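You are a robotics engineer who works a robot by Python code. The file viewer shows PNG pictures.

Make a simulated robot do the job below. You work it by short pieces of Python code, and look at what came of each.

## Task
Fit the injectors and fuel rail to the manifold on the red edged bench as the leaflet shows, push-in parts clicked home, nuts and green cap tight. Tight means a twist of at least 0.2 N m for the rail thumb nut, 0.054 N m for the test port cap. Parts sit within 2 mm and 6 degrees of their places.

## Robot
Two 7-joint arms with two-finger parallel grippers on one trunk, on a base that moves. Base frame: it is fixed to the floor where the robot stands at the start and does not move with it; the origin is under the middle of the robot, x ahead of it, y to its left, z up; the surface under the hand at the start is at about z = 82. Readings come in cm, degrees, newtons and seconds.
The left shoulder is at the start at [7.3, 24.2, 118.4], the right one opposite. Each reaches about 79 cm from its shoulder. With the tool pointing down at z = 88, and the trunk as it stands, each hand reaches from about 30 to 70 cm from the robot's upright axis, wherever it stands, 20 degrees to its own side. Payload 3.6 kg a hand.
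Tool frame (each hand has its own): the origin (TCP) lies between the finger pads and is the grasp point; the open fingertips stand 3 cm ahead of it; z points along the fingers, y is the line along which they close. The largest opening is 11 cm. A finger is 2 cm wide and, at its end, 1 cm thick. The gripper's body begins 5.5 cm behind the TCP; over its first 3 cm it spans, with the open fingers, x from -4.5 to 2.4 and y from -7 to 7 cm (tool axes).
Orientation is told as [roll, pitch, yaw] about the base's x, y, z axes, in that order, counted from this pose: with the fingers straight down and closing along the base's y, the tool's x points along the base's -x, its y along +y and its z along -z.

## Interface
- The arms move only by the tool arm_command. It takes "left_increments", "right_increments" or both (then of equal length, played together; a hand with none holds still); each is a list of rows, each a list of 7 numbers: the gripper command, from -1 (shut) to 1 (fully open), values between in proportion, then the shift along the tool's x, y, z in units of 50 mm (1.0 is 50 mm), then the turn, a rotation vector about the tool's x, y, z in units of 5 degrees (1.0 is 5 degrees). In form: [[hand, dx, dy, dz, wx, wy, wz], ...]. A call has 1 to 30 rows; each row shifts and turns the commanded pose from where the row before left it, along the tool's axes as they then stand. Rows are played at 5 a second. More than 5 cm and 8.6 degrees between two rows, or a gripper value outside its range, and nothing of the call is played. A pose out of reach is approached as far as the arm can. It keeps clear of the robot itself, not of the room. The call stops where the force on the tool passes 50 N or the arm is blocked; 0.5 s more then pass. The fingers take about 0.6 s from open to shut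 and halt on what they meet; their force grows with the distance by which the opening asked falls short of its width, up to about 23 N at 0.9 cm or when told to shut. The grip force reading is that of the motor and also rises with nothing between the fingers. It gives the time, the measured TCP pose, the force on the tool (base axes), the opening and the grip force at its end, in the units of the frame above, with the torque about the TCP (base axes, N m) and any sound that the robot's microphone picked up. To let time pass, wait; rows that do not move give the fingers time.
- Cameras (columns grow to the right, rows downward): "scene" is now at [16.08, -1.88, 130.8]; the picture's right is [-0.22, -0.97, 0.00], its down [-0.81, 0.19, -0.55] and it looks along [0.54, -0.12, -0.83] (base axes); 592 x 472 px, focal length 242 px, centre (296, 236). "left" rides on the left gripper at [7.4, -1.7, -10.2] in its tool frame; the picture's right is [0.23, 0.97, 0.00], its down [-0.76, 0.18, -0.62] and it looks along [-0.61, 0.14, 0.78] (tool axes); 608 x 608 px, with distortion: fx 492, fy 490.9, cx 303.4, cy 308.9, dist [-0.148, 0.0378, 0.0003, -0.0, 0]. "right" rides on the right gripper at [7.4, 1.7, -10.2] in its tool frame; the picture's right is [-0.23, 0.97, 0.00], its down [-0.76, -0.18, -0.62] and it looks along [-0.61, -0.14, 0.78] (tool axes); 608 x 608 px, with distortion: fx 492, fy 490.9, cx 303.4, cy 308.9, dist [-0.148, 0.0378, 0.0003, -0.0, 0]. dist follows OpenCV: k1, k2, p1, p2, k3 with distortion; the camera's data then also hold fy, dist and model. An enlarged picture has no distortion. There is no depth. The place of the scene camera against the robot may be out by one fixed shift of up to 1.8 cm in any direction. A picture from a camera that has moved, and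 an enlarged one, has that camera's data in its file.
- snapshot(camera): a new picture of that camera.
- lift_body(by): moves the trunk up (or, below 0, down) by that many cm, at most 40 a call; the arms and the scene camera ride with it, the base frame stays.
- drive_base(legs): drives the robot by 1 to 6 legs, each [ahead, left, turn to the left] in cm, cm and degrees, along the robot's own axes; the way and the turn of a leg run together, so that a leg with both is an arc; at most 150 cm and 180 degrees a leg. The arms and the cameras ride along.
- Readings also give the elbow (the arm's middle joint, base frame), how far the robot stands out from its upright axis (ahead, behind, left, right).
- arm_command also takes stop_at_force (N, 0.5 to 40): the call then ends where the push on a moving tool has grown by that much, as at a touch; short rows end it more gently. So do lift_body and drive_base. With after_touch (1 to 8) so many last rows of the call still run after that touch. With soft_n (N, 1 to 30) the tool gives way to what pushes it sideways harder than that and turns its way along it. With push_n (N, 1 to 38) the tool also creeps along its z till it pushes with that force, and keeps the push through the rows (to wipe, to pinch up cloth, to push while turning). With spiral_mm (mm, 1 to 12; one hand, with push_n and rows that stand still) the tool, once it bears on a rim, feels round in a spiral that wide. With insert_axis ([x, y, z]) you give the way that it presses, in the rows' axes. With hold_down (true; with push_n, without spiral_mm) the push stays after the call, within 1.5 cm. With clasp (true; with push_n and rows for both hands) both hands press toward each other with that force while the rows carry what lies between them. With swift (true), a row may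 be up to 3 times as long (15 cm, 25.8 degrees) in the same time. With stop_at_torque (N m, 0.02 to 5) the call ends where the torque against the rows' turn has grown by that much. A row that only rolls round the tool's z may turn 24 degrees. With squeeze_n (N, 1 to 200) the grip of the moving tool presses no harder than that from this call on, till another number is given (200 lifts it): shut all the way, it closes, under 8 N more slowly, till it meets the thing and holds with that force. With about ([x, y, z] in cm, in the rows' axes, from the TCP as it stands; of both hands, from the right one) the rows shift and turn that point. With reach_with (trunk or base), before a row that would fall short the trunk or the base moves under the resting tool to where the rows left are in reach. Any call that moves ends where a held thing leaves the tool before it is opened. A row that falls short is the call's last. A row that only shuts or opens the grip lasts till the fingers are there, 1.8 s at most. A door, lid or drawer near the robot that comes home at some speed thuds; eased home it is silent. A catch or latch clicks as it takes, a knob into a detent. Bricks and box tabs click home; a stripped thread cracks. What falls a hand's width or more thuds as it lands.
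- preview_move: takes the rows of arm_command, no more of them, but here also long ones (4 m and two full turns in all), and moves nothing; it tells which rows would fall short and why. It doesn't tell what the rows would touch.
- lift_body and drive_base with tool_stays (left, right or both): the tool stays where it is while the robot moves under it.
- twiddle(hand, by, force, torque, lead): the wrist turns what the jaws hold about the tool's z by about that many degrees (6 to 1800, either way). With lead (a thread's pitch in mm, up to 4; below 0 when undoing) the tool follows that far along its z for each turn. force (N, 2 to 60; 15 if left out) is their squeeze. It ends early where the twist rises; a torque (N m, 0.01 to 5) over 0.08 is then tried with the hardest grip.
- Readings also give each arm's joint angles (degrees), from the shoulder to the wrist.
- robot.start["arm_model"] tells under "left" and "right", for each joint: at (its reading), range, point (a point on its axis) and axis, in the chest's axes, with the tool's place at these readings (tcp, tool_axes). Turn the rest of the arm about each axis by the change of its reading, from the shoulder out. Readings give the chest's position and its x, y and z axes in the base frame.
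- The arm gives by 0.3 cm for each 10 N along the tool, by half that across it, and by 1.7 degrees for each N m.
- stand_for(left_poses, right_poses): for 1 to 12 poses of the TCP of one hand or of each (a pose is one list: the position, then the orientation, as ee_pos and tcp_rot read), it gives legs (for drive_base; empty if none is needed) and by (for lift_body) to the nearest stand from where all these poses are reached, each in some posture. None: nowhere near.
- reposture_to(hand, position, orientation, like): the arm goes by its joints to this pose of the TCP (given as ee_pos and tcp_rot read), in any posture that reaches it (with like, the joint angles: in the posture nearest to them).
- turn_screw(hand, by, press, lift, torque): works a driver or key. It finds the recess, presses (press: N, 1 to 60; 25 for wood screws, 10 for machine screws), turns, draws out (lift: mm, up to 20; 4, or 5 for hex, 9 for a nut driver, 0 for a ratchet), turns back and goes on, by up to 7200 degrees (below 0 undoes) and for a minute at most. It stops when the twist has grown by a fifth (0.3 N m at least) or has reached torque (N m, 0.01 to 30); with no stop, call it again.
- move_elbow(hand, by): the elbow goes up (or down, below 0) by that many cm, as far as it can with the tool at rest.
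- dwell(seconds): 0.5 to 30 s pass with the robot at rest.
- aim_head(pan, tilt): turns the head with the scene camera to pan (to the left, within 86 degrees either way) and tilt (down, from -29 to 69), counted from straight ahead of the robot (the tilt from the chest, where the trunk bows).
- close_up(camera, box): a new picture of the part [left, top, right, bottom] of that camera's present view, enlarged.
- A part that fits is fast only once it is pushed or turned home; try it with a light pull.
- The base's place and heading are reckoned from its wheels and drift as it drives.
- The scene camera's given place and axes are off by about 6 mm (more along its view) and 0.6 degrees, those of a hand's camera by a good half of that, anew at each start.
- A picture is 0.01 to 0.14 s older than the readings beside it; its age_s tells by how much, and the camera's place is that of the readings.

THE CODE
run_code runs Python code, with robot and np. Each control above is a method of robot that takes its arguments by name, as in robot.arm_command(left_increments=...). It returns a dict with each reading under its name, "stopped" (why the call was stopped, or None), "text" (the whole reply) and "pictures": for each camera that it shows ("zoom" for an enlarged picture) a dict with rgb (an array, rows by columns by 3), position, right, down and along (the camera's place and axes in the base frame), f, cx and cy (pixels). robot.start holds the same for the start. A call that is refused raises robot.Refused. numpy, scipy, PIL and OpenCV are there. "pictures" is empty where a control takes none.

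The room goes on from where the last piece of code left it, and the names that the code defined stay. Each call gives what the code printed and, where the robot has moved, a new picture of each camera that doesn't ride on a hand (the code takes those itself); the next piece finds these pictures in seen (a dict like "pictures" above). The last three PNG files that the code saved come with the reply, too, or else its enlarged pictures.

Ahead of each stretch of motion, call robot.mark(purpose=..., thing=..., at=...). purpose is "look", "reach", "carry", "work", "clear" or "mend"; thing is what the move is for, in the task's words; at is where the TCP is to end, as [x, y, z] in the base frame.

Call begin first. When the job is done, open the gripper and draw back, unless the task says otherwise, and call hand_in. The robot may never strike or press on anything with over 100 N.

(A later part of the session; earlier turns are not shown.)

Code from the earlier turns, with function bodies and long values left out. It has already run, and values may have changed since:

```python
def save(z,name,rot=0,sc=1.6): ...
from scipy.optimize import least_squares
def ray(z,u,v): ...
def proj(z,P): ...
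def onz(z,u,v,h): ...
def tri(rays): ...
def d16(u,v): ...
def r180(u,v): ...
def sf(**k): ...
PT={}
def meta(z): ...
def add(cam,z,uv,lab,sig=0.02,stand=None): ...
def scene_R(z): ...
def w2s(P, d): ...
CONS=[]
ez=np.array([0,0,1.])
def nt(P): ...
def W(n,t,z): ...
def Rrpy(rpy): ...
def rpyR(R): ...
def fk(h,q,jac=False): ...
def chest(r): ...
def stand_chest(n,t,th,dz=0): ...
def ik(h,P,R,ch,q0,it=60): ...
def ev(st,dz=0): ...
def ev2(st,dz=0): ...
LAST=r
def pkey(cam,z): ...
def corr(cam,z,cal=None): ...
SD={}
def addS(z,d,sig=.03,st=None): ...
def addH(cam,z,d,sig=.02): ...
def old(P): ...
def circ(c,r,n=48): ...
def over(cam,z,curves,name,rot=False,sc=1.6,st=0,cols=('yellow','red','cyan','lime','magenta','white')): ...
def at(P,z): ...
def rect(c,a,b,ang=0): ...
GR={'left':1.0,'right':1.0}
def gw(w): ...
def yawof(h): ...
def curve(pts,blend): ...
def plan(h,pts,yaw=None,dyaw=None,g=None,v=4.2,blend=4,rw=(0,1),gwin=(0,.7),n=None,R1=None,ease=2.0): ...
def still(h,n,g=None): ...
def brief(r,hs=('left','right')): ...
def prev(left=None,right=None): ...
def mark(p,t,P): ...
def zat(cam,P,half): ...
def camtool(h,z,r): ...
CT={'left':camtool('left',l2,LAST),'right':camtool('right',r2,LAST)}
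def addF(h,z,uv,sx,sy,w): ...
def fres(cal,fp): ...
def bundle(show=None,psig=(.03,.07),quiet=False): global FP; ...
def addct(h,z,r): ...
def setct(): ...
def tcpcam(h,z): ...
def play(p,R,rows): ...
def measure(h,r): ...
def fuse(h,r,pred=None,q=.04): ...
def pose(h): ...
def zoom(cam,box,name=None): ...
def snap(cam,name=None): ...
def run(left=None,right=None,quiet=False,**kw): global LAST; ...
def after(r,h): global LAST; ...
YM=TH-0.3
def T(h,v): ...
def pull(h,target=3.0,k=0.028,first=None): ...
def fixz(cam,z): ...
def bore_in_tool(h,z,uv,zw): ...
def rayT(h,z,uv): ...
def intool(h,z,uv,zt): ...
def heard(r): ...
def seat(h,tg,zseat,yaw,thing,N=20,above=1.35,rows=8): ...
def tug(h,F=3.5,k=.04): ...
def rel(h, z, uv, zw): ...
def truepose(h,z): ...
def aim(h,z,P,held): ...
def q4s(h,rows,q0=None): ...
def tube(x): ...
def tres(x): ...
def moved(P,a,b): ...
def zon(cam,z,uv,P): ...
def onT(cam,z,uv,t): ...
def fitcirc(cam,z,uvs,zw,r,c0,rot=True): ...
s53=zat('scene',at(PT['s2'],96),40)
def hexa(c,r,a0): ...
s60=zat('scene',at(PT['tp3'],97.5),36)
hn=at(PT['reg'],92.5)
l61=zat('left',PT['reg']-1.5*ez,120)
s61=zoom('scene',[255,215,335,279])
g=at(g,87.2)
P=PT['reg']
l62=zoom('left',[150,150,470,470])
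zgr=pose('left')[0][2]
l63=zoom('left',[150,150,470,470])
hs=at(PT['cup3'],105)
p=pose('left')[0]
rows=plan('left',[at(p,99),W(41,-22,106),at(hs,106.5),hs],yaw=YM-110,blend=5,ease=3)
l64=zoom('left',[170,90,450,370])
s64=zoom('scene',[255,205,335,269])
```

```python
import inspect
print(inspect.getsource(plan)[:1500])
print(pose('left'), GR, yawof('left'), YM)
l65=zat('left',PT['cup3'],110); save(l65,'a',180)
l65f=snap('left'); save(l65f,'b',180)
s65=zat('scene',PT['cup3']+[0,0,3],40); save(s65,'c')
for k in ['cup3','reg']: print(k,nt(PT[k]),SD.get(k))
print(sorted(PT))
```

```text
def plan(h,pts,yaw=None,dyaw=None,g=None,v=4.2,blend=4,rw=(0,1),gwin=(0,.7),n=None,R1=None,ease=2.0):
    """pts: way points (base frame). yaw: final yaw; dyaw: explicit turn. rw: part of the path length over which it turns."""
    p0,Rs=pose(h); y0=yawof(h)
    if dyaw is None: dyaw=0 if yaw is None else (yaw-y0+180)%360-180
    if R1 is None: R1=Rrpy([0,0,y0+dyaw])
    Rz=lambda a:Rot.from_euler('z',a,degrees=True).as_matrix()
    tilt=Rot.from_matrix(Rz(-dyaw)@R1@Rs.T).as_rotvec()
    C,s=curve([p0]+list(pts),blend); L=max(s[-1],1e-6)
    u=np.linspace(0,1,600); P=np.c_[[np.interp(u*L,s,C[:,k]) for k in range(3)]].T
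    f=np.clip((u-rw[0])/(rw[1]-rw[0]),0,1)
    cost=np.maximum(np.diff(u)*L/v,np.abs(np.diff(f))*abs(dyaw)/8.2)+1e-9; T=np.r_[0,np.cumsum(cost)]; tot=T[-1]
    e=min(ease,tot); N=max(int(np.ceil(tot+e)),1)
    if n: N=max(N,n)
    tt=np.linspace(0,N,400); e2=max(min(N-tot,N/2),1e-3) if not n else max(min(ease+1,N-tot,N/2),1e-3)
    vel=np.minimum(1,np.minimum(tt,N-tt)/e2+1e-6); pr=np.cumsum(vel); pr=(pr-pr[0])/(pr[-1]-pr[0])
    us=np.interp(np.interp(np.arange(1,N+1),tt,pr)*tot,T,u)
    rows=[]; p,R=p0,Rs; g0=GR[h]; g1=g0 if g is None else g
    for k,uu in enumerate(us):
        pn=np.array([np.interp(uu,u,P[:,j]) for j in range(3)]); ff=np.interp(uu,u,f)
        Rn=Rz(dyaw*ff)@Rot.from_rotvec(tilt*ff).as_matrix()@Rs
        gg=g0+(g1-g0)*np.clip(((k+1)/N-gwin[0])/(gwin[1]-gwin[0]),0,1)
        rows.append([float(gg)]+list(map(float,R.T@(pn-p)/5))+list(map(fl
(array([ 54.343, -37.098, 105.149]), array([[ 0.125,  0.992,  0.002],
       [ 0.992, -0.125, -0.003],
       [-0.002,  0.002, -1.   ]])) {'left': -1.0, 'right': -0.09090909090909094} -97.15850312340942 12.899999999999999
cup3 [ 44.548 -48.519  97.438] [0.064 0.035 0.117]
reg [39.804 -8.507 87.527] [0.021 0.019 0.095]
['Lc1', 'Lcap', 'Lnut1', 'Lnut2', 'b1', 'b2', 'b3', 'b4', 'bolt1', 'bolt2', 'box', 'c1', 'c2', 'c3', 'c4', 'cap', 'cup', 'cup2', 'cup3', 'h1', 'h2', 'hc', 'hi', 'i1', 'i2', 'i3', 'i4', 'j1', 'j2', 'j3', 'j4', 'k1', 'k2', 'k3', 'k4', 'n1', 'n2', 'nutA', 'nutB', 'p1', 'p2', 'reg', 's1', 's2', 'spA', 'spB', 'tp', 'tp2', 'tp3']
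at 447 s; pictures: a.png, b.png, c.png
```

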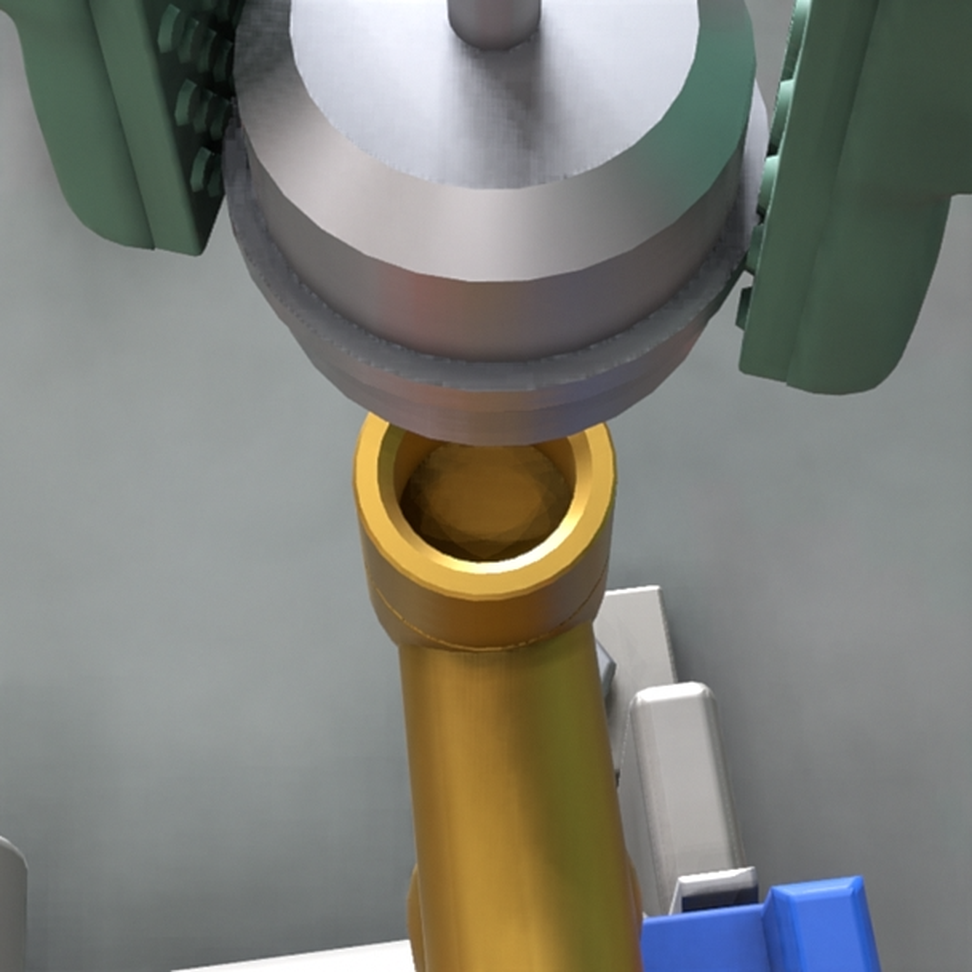

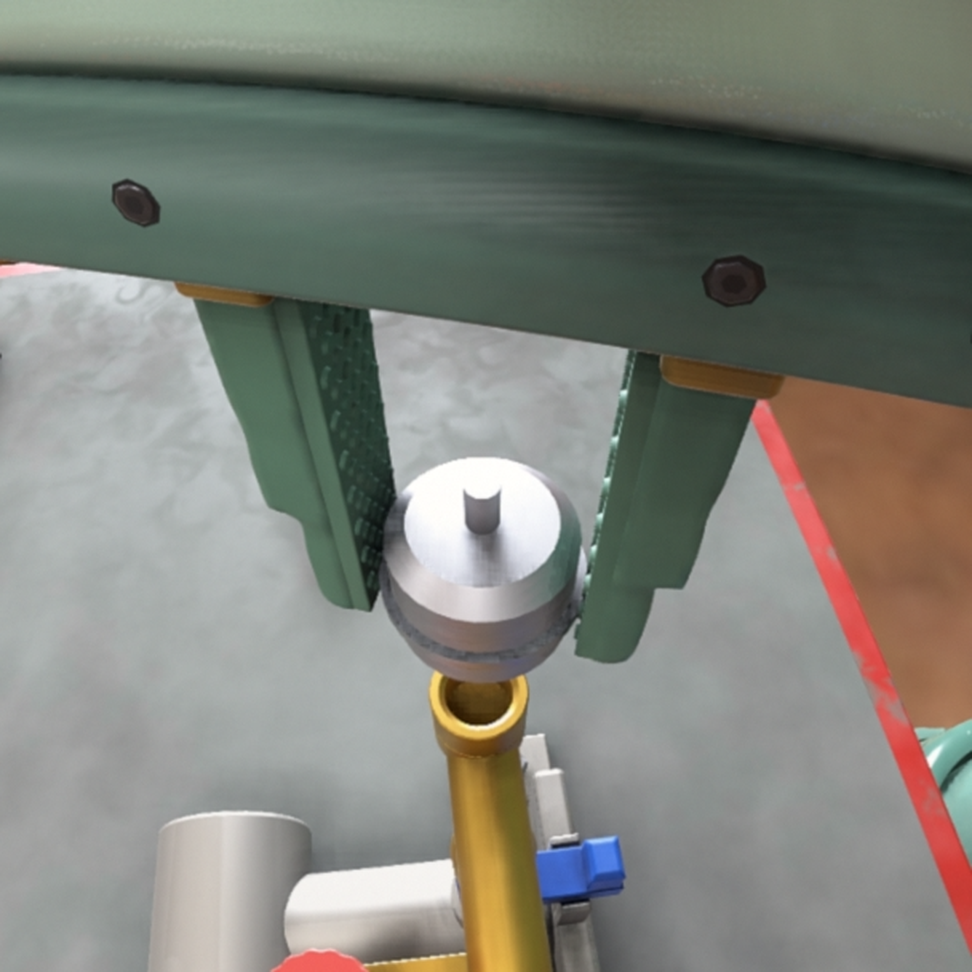

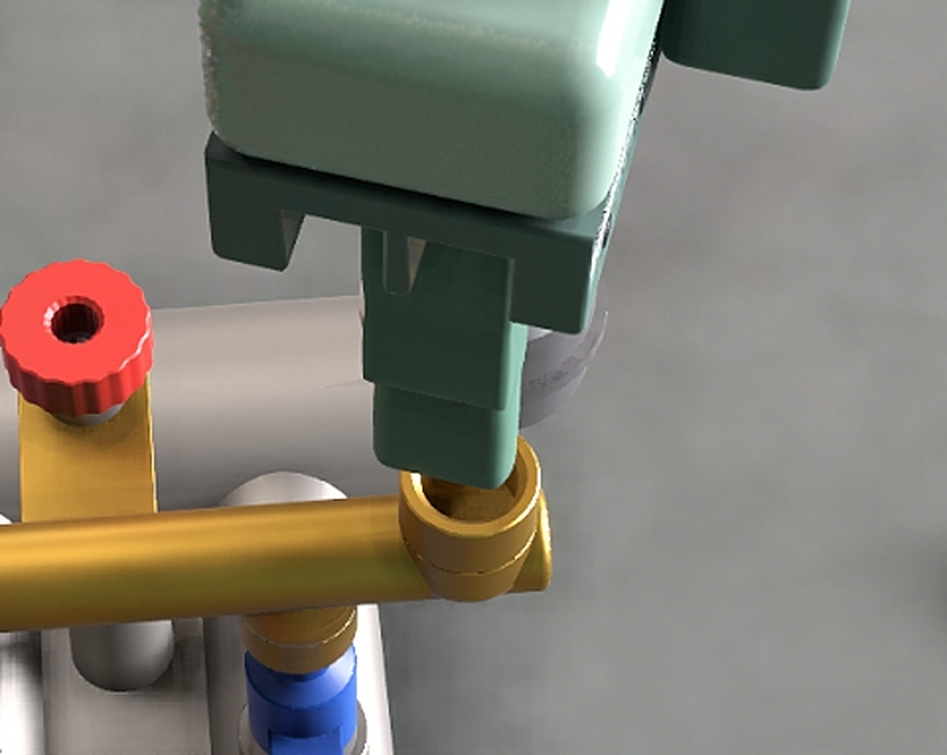

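```python
save(l64,'a',180)
over('left',l65,[circ(PT['cup3'],1.25),circ(PT['cup3'],0.98),PT['cup3']],'b',rot=True)
over('scene',s65,[circ(PT['cup3'],1.25),circ(PT['cup3'],0.98),PT['cup3']],'c')
```

```text
at 447 s; pictures: a.png, b.png, c.png
```

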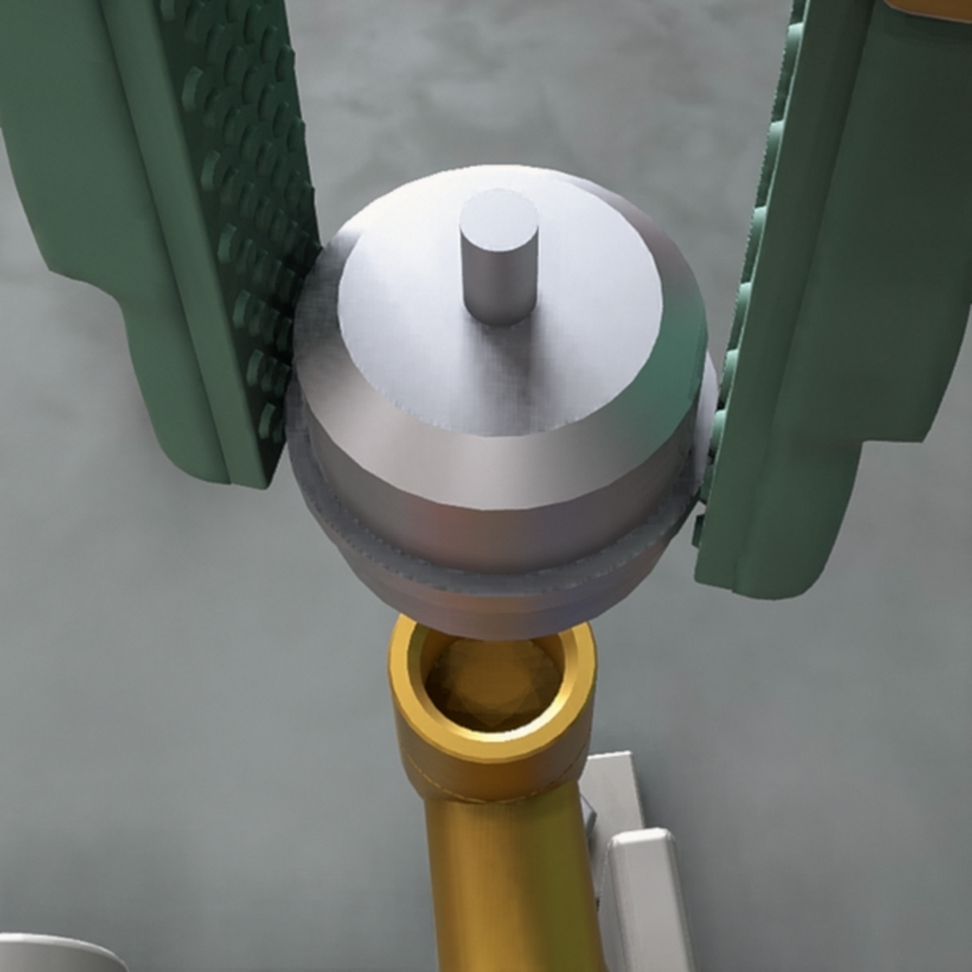

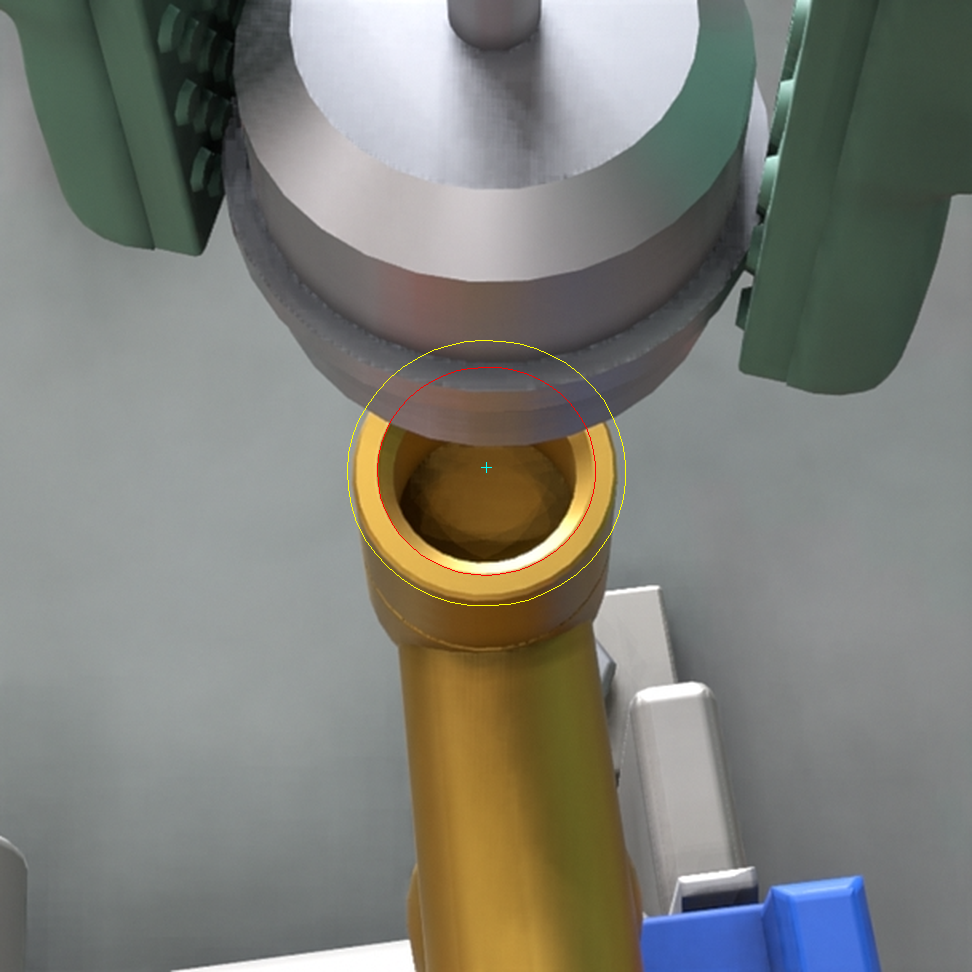

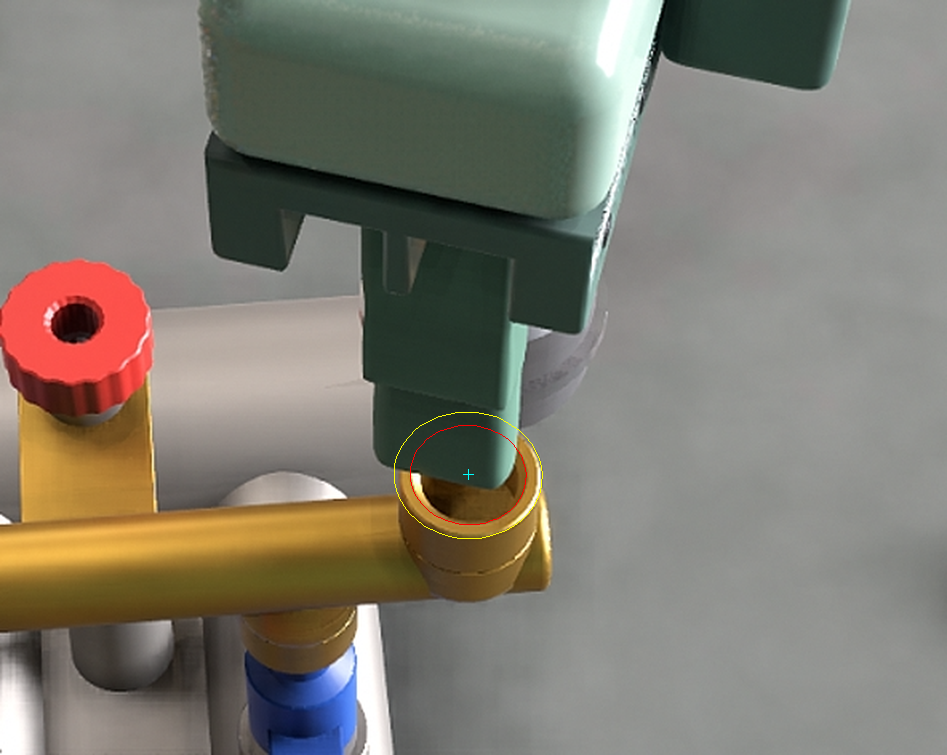

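```python
addH('left',l65,{'cup3':(485,471)},sig=.025); addS(s65,{'cup3':(470,477)},sig=.04)
bundle(['cup3','reg'],psig=(.045,.08),quiet=True)
zt=zgr-PT['reg'][2]; held=intool('left',l64,(499,219),zt); print('zt',zt,'held',held)
# circles on held regulator in tool frame
def toolproj(h,z,Pt):
    p,R=truepose(h,z); return np.array([p+R@q for q in np.atleast_2d(Pt)])
def tc(c,r): return toolproj('left',l64,circ(c,r))
def fit_tool(uvs,c0,r=None,zfix=None):
    def f(x):
        P=np.array([intool('left',l64,u,x[2]) for u in uvs]); return np.linalg.norm(P[:,:2]-x[:2],axis=1)-x[3]
    return f
disc=[(338,305),(347,350),(380,396),(440,428),(500,436),(560,425),(620,392),(655,340),(662,300),(650,250),(615,205),(385,205),(350,250)]
for zz in (.6,.8,1.0,1.2):
    P=np.array([intool('left',l64,u,zz) for u in disc]); s=least_squares(lambda x:np.linalg.norm(P[:,:2]-x[:2],axis=1)-x[2],[0,0,1.3]); print('disc',zz,s.x,np.abs(s.fun).max())
ring=[(286,410),(292,460),(330,525),(400,575),(490,595),(580,583),(660,535),(705,470),(719,400)]
for zz in (2.0,2.2,2.4,2.6):
    P=np.array([intool('left',l64,u,zz) for u in ring]); s=least_squares(lambda x:np.linalg.norm(P[:,:2]-x[:2],axis=1)-x[2],[0,0,1.3]); print('ring',zz,s.x,np.abs(s.fun).max())
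tg=aim('left',l65,PT['cup3'],held); print(nt(tg))
```

```text
chi2 466.0 dof 492 drift [-0.185  0.583  0.287] finger [0.968 0.096 2.982] fres 1.5
cup3 [ 44.556 -48.518  97.417] [0.042 0.03  0.107] n 4 maxres 0.018
reg [39.798 -8.503 87.525] [0.019 0.018 0.093] n 7 maxres 0.088
OUT cap scene 0.102
OUT c4 scene 0.124
zt -0.2559422078110316 held [-0.008  0.02  -0.256]
disc 0.6 [0.067 0.002 1.292] 0.017902400504293148
disc 0.8 [-0.071  0.035  1.316] 0.018241536197727726
disc 1.0 [-0.21   0.069  1.34 ] 0.018580671684600647
disc 1.2 [-0.349  0.102  1.365] 0.018919807206773775
ring 2.0 [ 0.127 -0.026  1.846] 0.012113624344471496
ring 2.2 [0.005 0.003 1.877] 0.012316232531860871
ring 2.4 [-0.116  0.032  1.908] 0.01251884113947166
ring 2.6 [-0.238  0.062  1.939] 0.012721449861806233
target in tool [0.086 0.097 7.738] held [-0.008  0.02  -0.256] truepose [ 44.429 -48.54  105.155]
[ 44.54  -48.466 105.149]
at 447 s; pictures: none, as the robot has not moved
```

```python
mark('carry','pressure regulator',at(tg,101.0))
r=run(left=plan('left',[at(tg,102.9)],yaw=yawof('left'),v=1.0,ease=1,rw=(0,.7)))
l66=zat('left',PT['cup3'],150); 
over('left',l66,[circ(PT['cup3'],1.17),circ(PT['cup3']-[0,0,1.0],1.17),PT['cup3']],'a',rot=True)
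s66=zat('scene',PT['cup3']+[0,0,2],30); save(s66,'b')
print(nt(aim('left',l66,PT['cup3'],held)))
```

```text
left est [ 44.529 -48.438 102.951] [   0.091   -0.073 -110.427] innov [-0.028  0.04   0.084]
left nt [ 44.581 -48.419 102.95 ] rot [   0.1   -0.1 -110.5] F [-0.3, 0.8, 0.4] T [0.02, 0.01, 0.03] w 3.69 gf 23.3 q [94, -4, -96, 92, 120, -101, 10]
t 447.7 stopped None | left joints allow a turn about the tool's z of: [210.0, -200.0]
target in tool [-0.058  0.045  5.534] held [-0.008  0.02  -0.256] truepose [ 44.529 -48.438 102.951]
[ 44.534 -48.493 102.951]
at 448 s; pictures: scene, a.png, b.png
```

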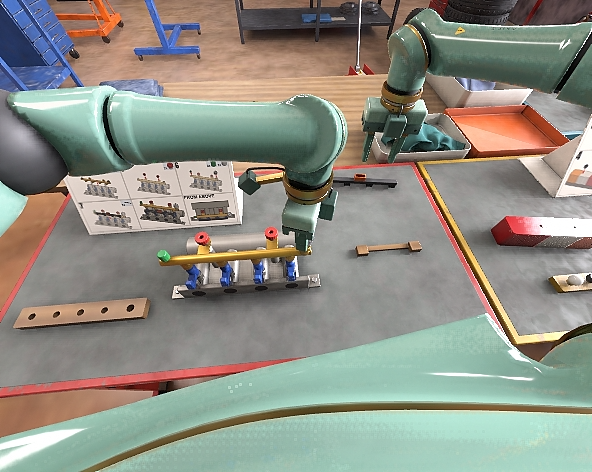

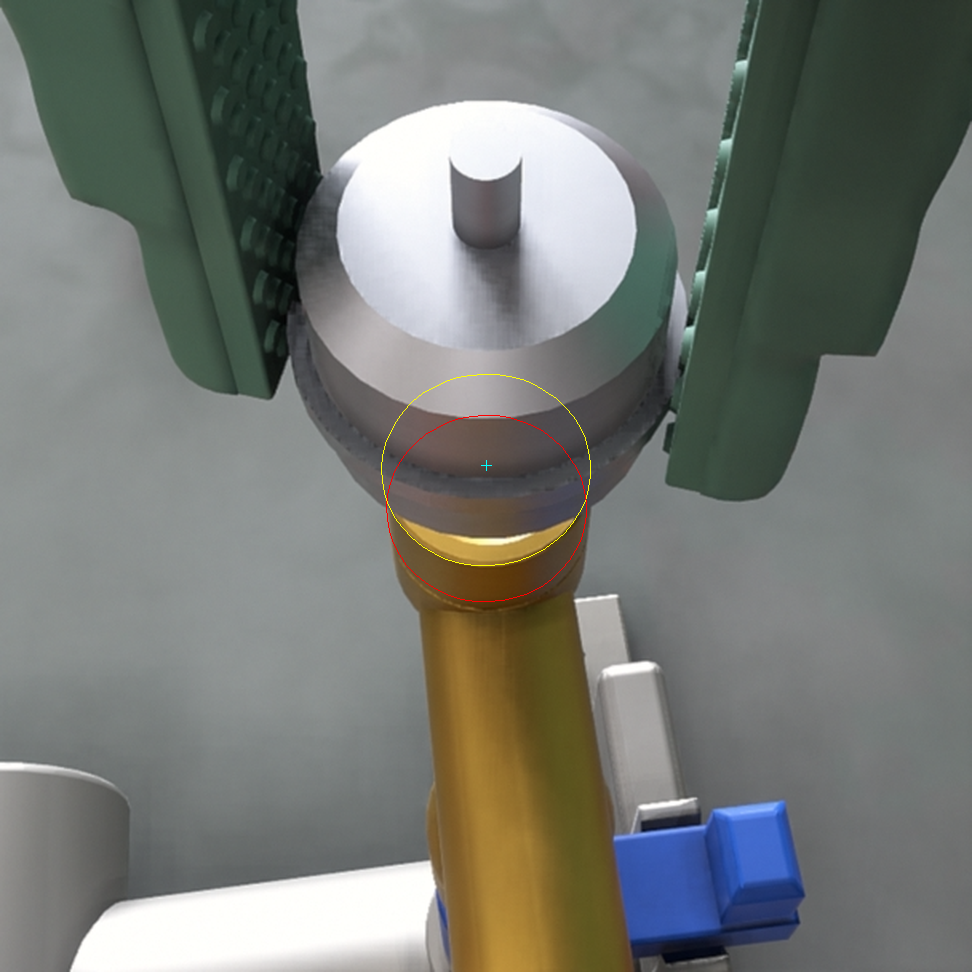

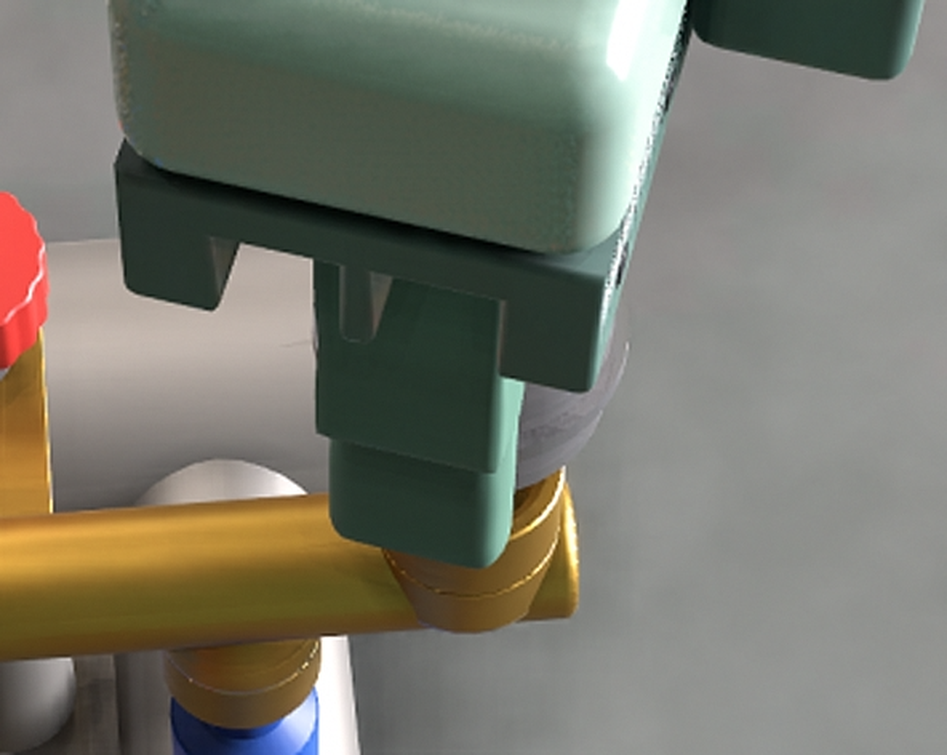

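```python
tg=W(44.536,-48.49,102.9)
r=seat('left',tg,101.0,yawof('left'),'pressure regulator',N=20,above=1.45)
print(r['text'][-600:])
l67=zoom('left',[150,100,450,400]); save(l67,'a',180)
s67=zat('scene',PT['cup3']+[0,0,2],30); save(s67,'b')
```

```text
left est [ 44.544 -48.458 102.46 ] [   0.094   -0.134 -110.425] innov [0.001 0.055 0.017]
left nt [ 44.565 -48.446 102.47 ] rot [   0.1   -0.2 -110.4] F [0.6, 0.5, -1.1] T [0.01, -0.01, 0.02] w 3.69 gf 23.0 q [93, -4, -96, 92, 119, -100, 10]
t 448.3 stopped None | left joints allow a turn about the tool's z of: [210.0, -200.0]
left est [ 44.554 -48.443 100.937] [   0.262   -0.323 -110.515] innov None
left nt [ 44.586 -48.441 100.94 ] rot [   0.2   -0.3 -110.5] F [-0.5, 0.9, 18.9] T [0.06, 0.1, -0.02] w 3.69 gf 22.7 q [91, -4, -97, 91, 116, -99, 9]
t 450.1 stopped None | left joints allow a turn about the tool's z of: [200.0, -200.0] / heard: snap
2, -0.5, 0.4]
right_mean force: [0.1, -0.13, 0.35]
right_wrist_torque: [0.03, 0.0, 0.01]
right_grip_width: 5.0
right_grip_force: 0.0
right_joint angles: [100.5, 48.9, -103.9, 85.1, -114.6, 96.6, 24.0]
right_elbow: [59.53, -73.27, 127.55]
left joints allow a turn about the tool's z of: [200.0, -200.0]
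trunk travel left (down, up): [-37.5, 38.8]
robot x, y, heading: [17.44, -40.67, 20.8]
stands out: [61.7, 27.1, 29.9, 52.9]
chest position: [20.29, -39.25, 126.26]
chest axes: [[0.9324, 0.3506, -0.0874], [-0.3519, 0.936, -0.0001], [0.0818, 0.0309, 0.9962]]
head pan, tilt: [-12.9, 56.5]
heard: snap
at 450 s; pictures: scene, a.png, b.png
```

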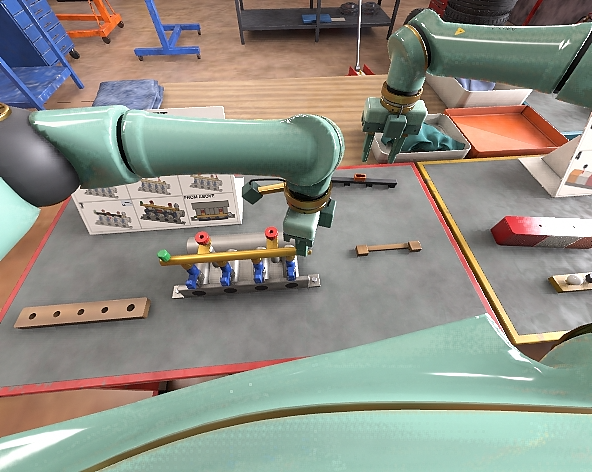

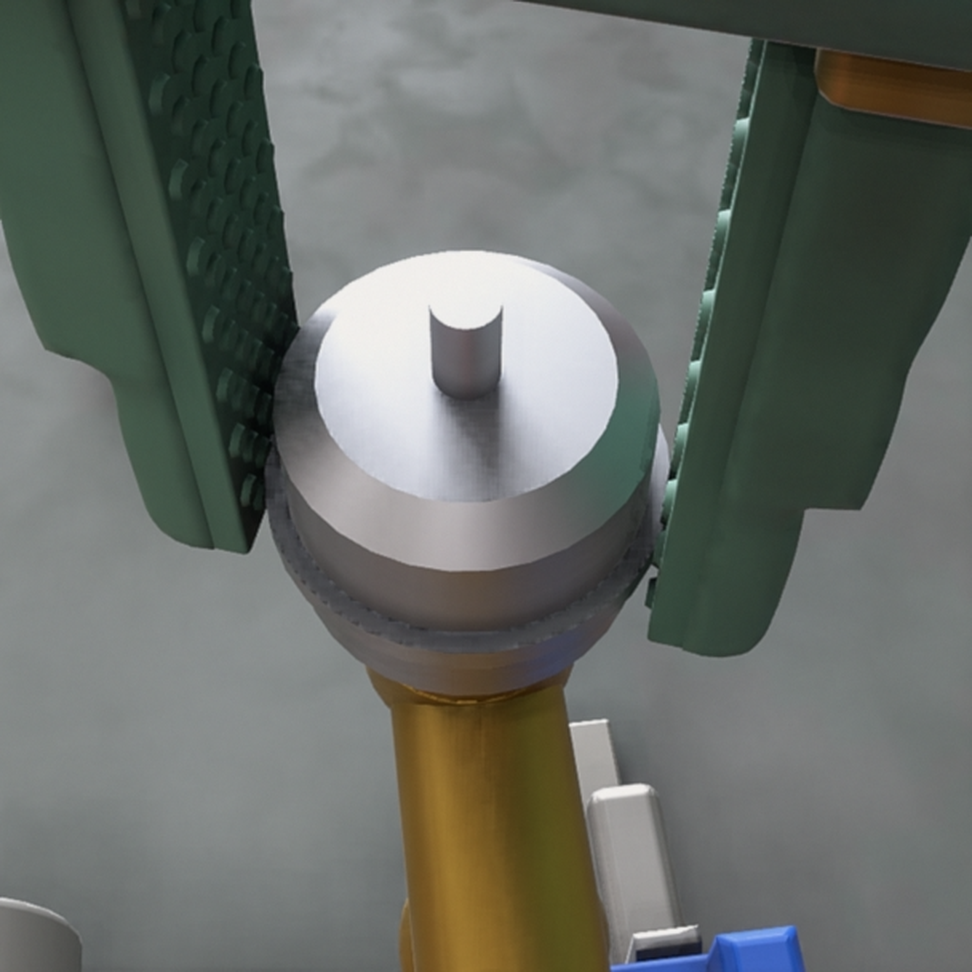

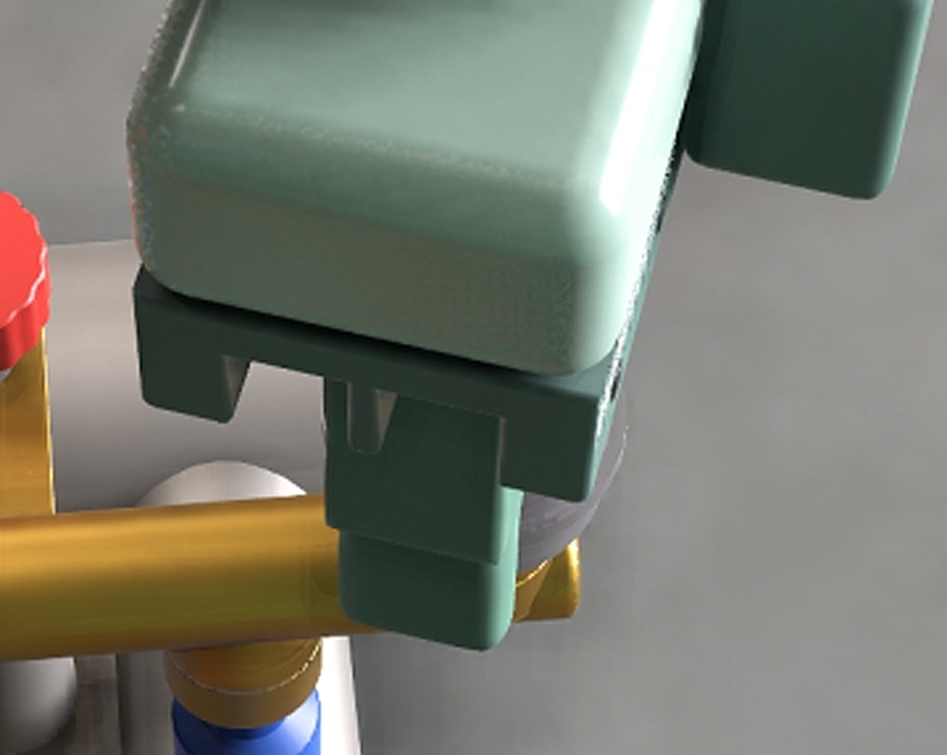

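```python
mark('work','pressure regulator',pose('left')[0])
r=tug('left',3.5)
print(r['left_mean force'] if 'left_mean force' in r else [k for k in r])
```

```text
left est [ 44.547 -48.453 100.935] [   0.163   -0.326 -110.523] innov [-0.002 -0.018 -0.899]
left nt [ 44.596 -48.444 100.95 ] rot [   0.1   -0.3 -110.5] F [-0.1, -3.0, -1.5] T [-0.11, 0.01, 0.0] w 3.69 gf 23.0 q [91, -4, -97, 91, 116, -99, 9]
t 451.0 stopped None | left joints allow a turn about the tool's z of: [210.0, -200.0]
[-0.17, -2.42, -1.51]
at 451 s; pictures: scene
```

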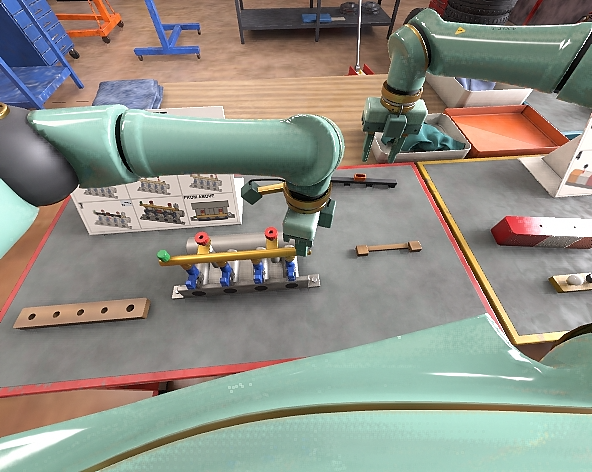

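```python
r=run(left=[[-1,0,0,-.13/5,0,0,0]]+still('left',2))
print(r['left_mean force'])
zreg=pose('left')[0][2]
ok=r['left_mean force'][2]<-2.8 and zreg<101.1
print(ok)
p=pose('left')[0]
rows=plan('left',[at(p,108),W(44,-35,113),W(40,-8,113)],yaw=YM-40,g=gw(5.0),rw=(.15,1))
print(len(rows)); prev(left=rows)
```

```text
left est [ 44.549 -48.453 100.935] [   0.153   -0.327 -110.522] innov None
left nt [ 44.596 -48.444 100.95 ] rot [   0.1   -0.3 -110.5] F [-1.1, -3.4, -3.1] T [-0.07, -0.01, 0.02] w 3.69 gf 22.7 q [91, -4, -97, 91, 116, -99, 9]
t 451.7 stopped None | left joints allow a turn about the tool's z of: [210.0, -200.0]
[-1.01, -3.16, -3.96]
True
14
14 rows: every row is in reach
at 452 s; pictures: scene
```

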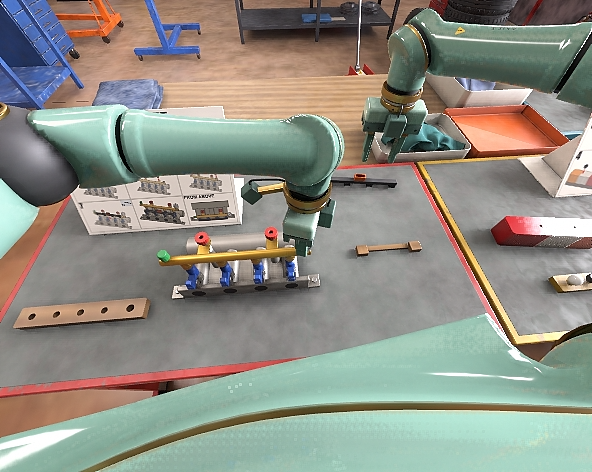

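```python
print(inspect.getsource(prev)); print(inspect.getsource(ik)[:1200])
p=pose('left')[0]
for (n_,t_,z_,yw,pit) in [(36,-12,107,-70,-35),(36,-12,107,-70,-45),(33,-14,107,-60,-35),(38,-10,107,-75,-35)]:
    R1=Rrpy([0,pit,YM+yw])
    rows=plan('left',[at(p,108.5),W(43,-36,110),W(n_,t_,z_)],yaw=YM+yw,R1=R1,g=gw(5.0),rw=(.25,1))
    print((n_,t_,z_,yw,pit),len(rows)); prev(left=rows)
    cam=W(n_,t_,z_-8)+R1@CT['left'][0]; A=R1@CT['left'][1]
    for k in ['k1','k2','k3','k4']:
        q=A.T@(PT[k]-cam); print('   ',k,np.round(np.array([303+492*q[0]/q[2],309+492*q[1]/q[2]])),round(q[2],1),end='')
    print(' cam',nt(cam))
```

```text
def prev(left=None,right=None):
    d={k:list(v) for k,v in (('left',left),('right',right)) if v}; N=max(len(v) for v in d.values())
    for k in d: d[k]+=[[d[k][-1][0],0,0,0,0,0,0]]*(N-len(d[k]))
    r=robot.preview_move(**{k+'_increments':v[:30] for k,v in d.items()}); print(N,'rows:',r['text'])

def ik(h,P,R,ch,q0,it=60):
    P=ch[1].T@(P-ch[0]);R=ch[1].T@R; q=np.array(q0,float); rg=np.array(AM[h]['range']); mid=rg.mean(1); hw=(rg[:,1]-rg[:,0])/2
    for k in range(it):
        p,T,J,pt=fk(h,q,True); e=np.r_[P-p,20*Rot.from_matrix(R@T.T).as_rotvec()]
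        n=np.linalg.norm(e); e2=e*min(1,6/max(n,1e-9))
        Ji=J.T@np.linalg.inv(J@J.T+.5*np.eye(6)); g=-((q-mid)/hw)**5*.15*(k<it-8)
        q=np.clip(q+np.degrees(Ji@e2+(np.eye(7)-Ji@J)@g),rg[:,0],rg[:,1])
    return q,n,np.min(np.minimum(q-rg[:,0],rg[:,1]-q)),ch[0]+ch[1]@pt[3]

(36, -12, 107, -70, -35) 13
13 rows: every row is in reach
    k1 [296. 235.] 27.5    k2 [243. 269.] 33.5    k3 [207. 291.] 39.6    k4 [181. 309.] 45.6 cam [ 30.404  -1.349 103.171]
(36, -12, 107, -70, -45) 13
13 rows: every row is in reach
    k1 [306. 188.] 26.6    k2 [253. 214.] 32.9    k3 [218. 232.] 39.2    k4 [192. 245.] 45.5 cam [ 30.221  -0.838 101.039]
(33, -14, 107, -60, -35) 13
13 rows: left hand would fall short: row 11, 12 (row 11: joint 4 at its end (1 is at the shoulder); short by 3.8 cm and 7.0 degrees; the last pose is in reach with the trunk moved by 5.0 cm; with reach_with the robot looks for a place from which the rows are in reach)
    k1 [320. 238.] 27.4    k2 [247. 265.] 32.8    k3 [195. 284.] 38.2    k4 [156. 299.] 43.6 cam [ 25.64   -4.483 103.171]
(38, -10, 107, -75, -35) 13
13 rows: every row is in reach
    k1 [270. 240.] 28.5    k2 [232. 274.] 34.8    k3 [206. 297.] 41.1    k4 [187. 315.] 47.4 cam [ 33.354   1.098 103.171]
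at 452 s; pictures: scene
```

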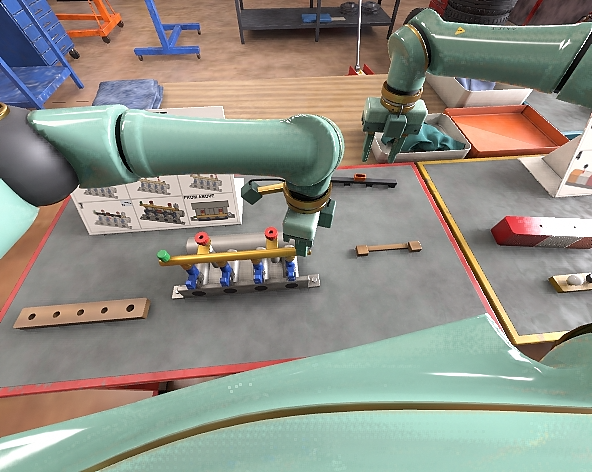

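```python
Pk=W(36,-9,108)
mark('clear','pressure regulator',Pk)
r=run(left=still('left',1,gw(4.8)),quiet=True)
print(r['left_grip_width'],r['left_wrist_force'])
p=pose('left')[0]
R1=Rrpy([0,-40,YM-77])
rows=plan('left',[at(p,108.5),W(43,-36,110.5),Pk],yaw=YM-77,R1=R1,g=1.0,gwin=(.3,.9),rw=(.22,1))
pv=robot.preview_move(left_increments=rows)['text']; print(pv)
if 'every row' in pv and r['left_grip_width']>4.3:
    r=run(left=rows)
    l68=snap('left'); save(l68,'a',180)
    s68=zat('scene',W(44,-35,93),85); save(s68,'b')
```

```text
4.79 [-0.1, 0.4, -0.2]
every row is in reach
left est [ 35.784  -9.069 108.536] [ -0.212 -39.512 -76.994] innov [-0.194 -0.116  0.536]
left nt [ 35.804  -9.076 108.5  ] rot [ -0.2 -39.5 -77. ] F [-0.4, 1.2, 0.3] T [-0.02, -0.03, -0.01] w 10.97 gf 0.1 q [76, 95, -77, 128, 142, -72, -42]
t 456.1 stopped None | left joints allow a turn about the tool's z of: [130.0, -210.0]
at 456 s; pictures: scene, a.png, b.png
```

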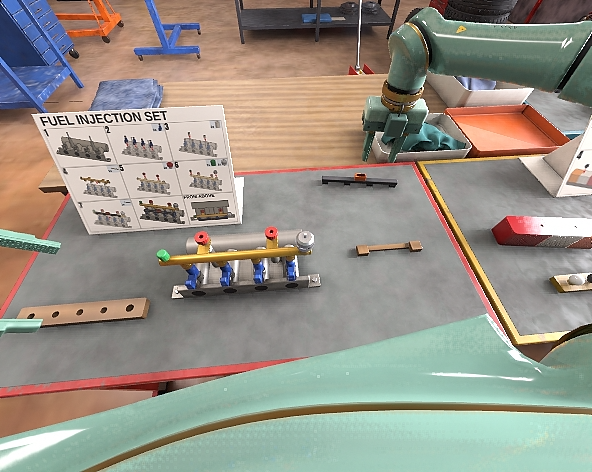

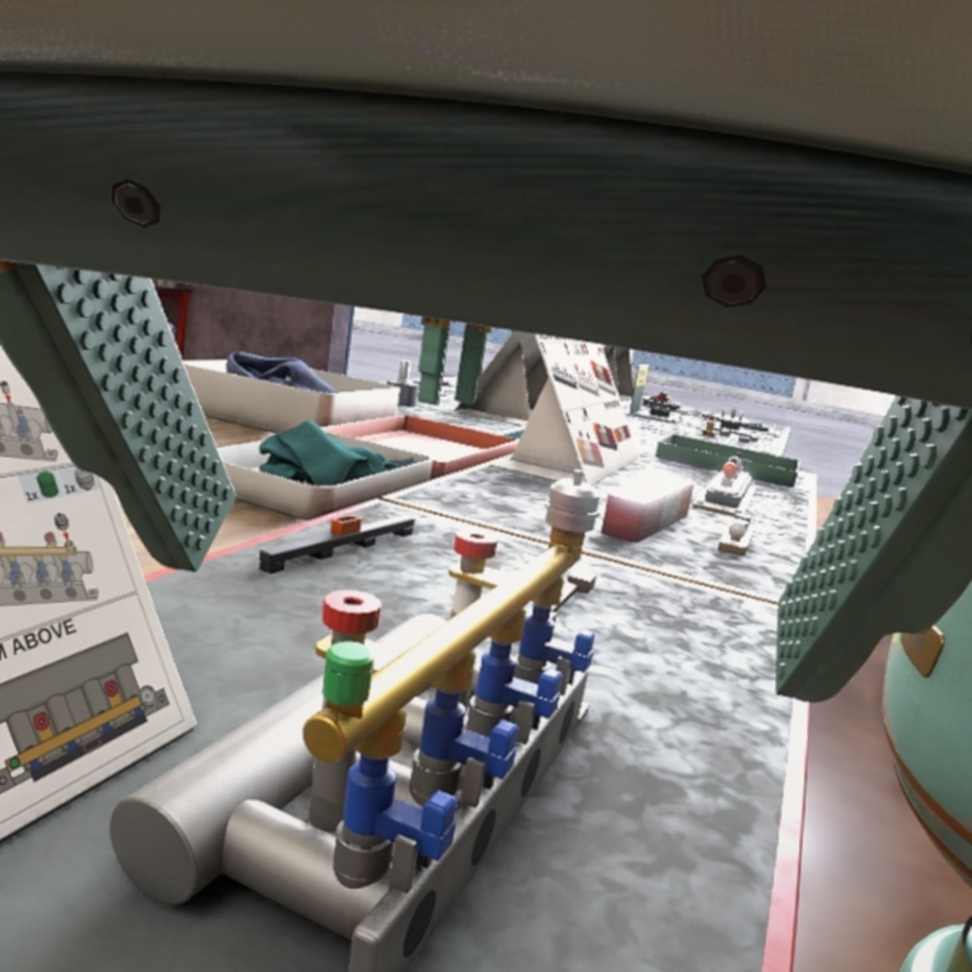

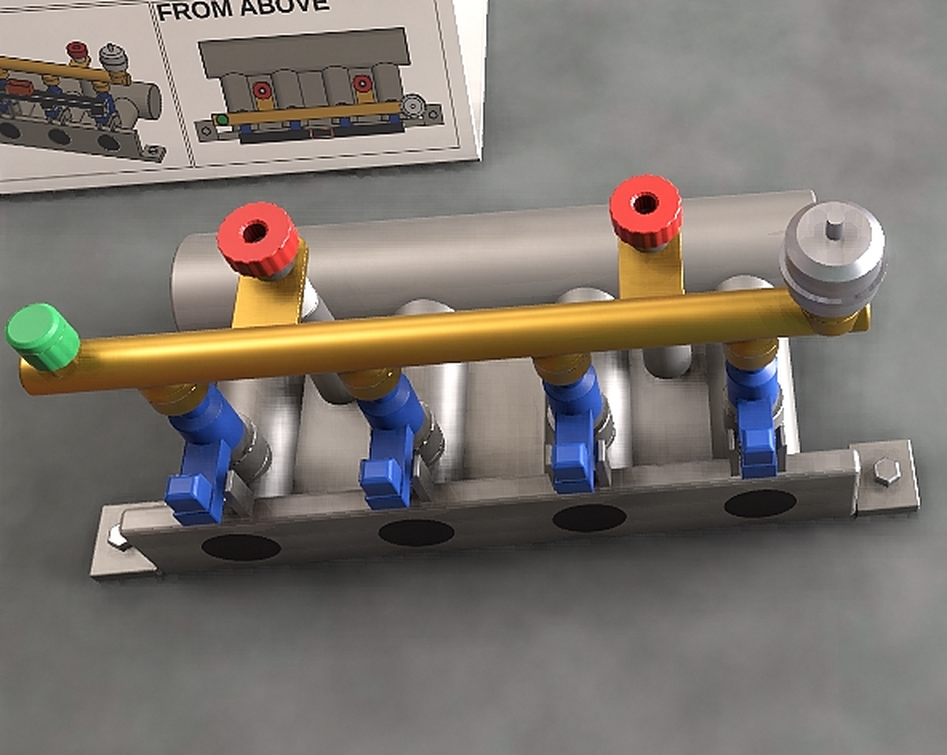

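```python
print(nt(np.array(LAST['left_elbow'])),LAST['left_elbow'],LAST['stands out'] if 'stands out' in LAST else '')
l69=zat('left',PT['box']-[0,0,1.5],58); save(l69,'a',180)
s69=zat('scene',PT['box']-[0,0,1.5],48); save(s69,'b')
s70=zoom('scene',[132,188,242,232]); save(s70,'c')
```

```text
[  6.186  12.056 126.67 ] [3.27, 13.15, 126.67] [61.8, 27.1, 62.0, 53.0]
at 456 s; pictures: a.png, b.png, c.png
```

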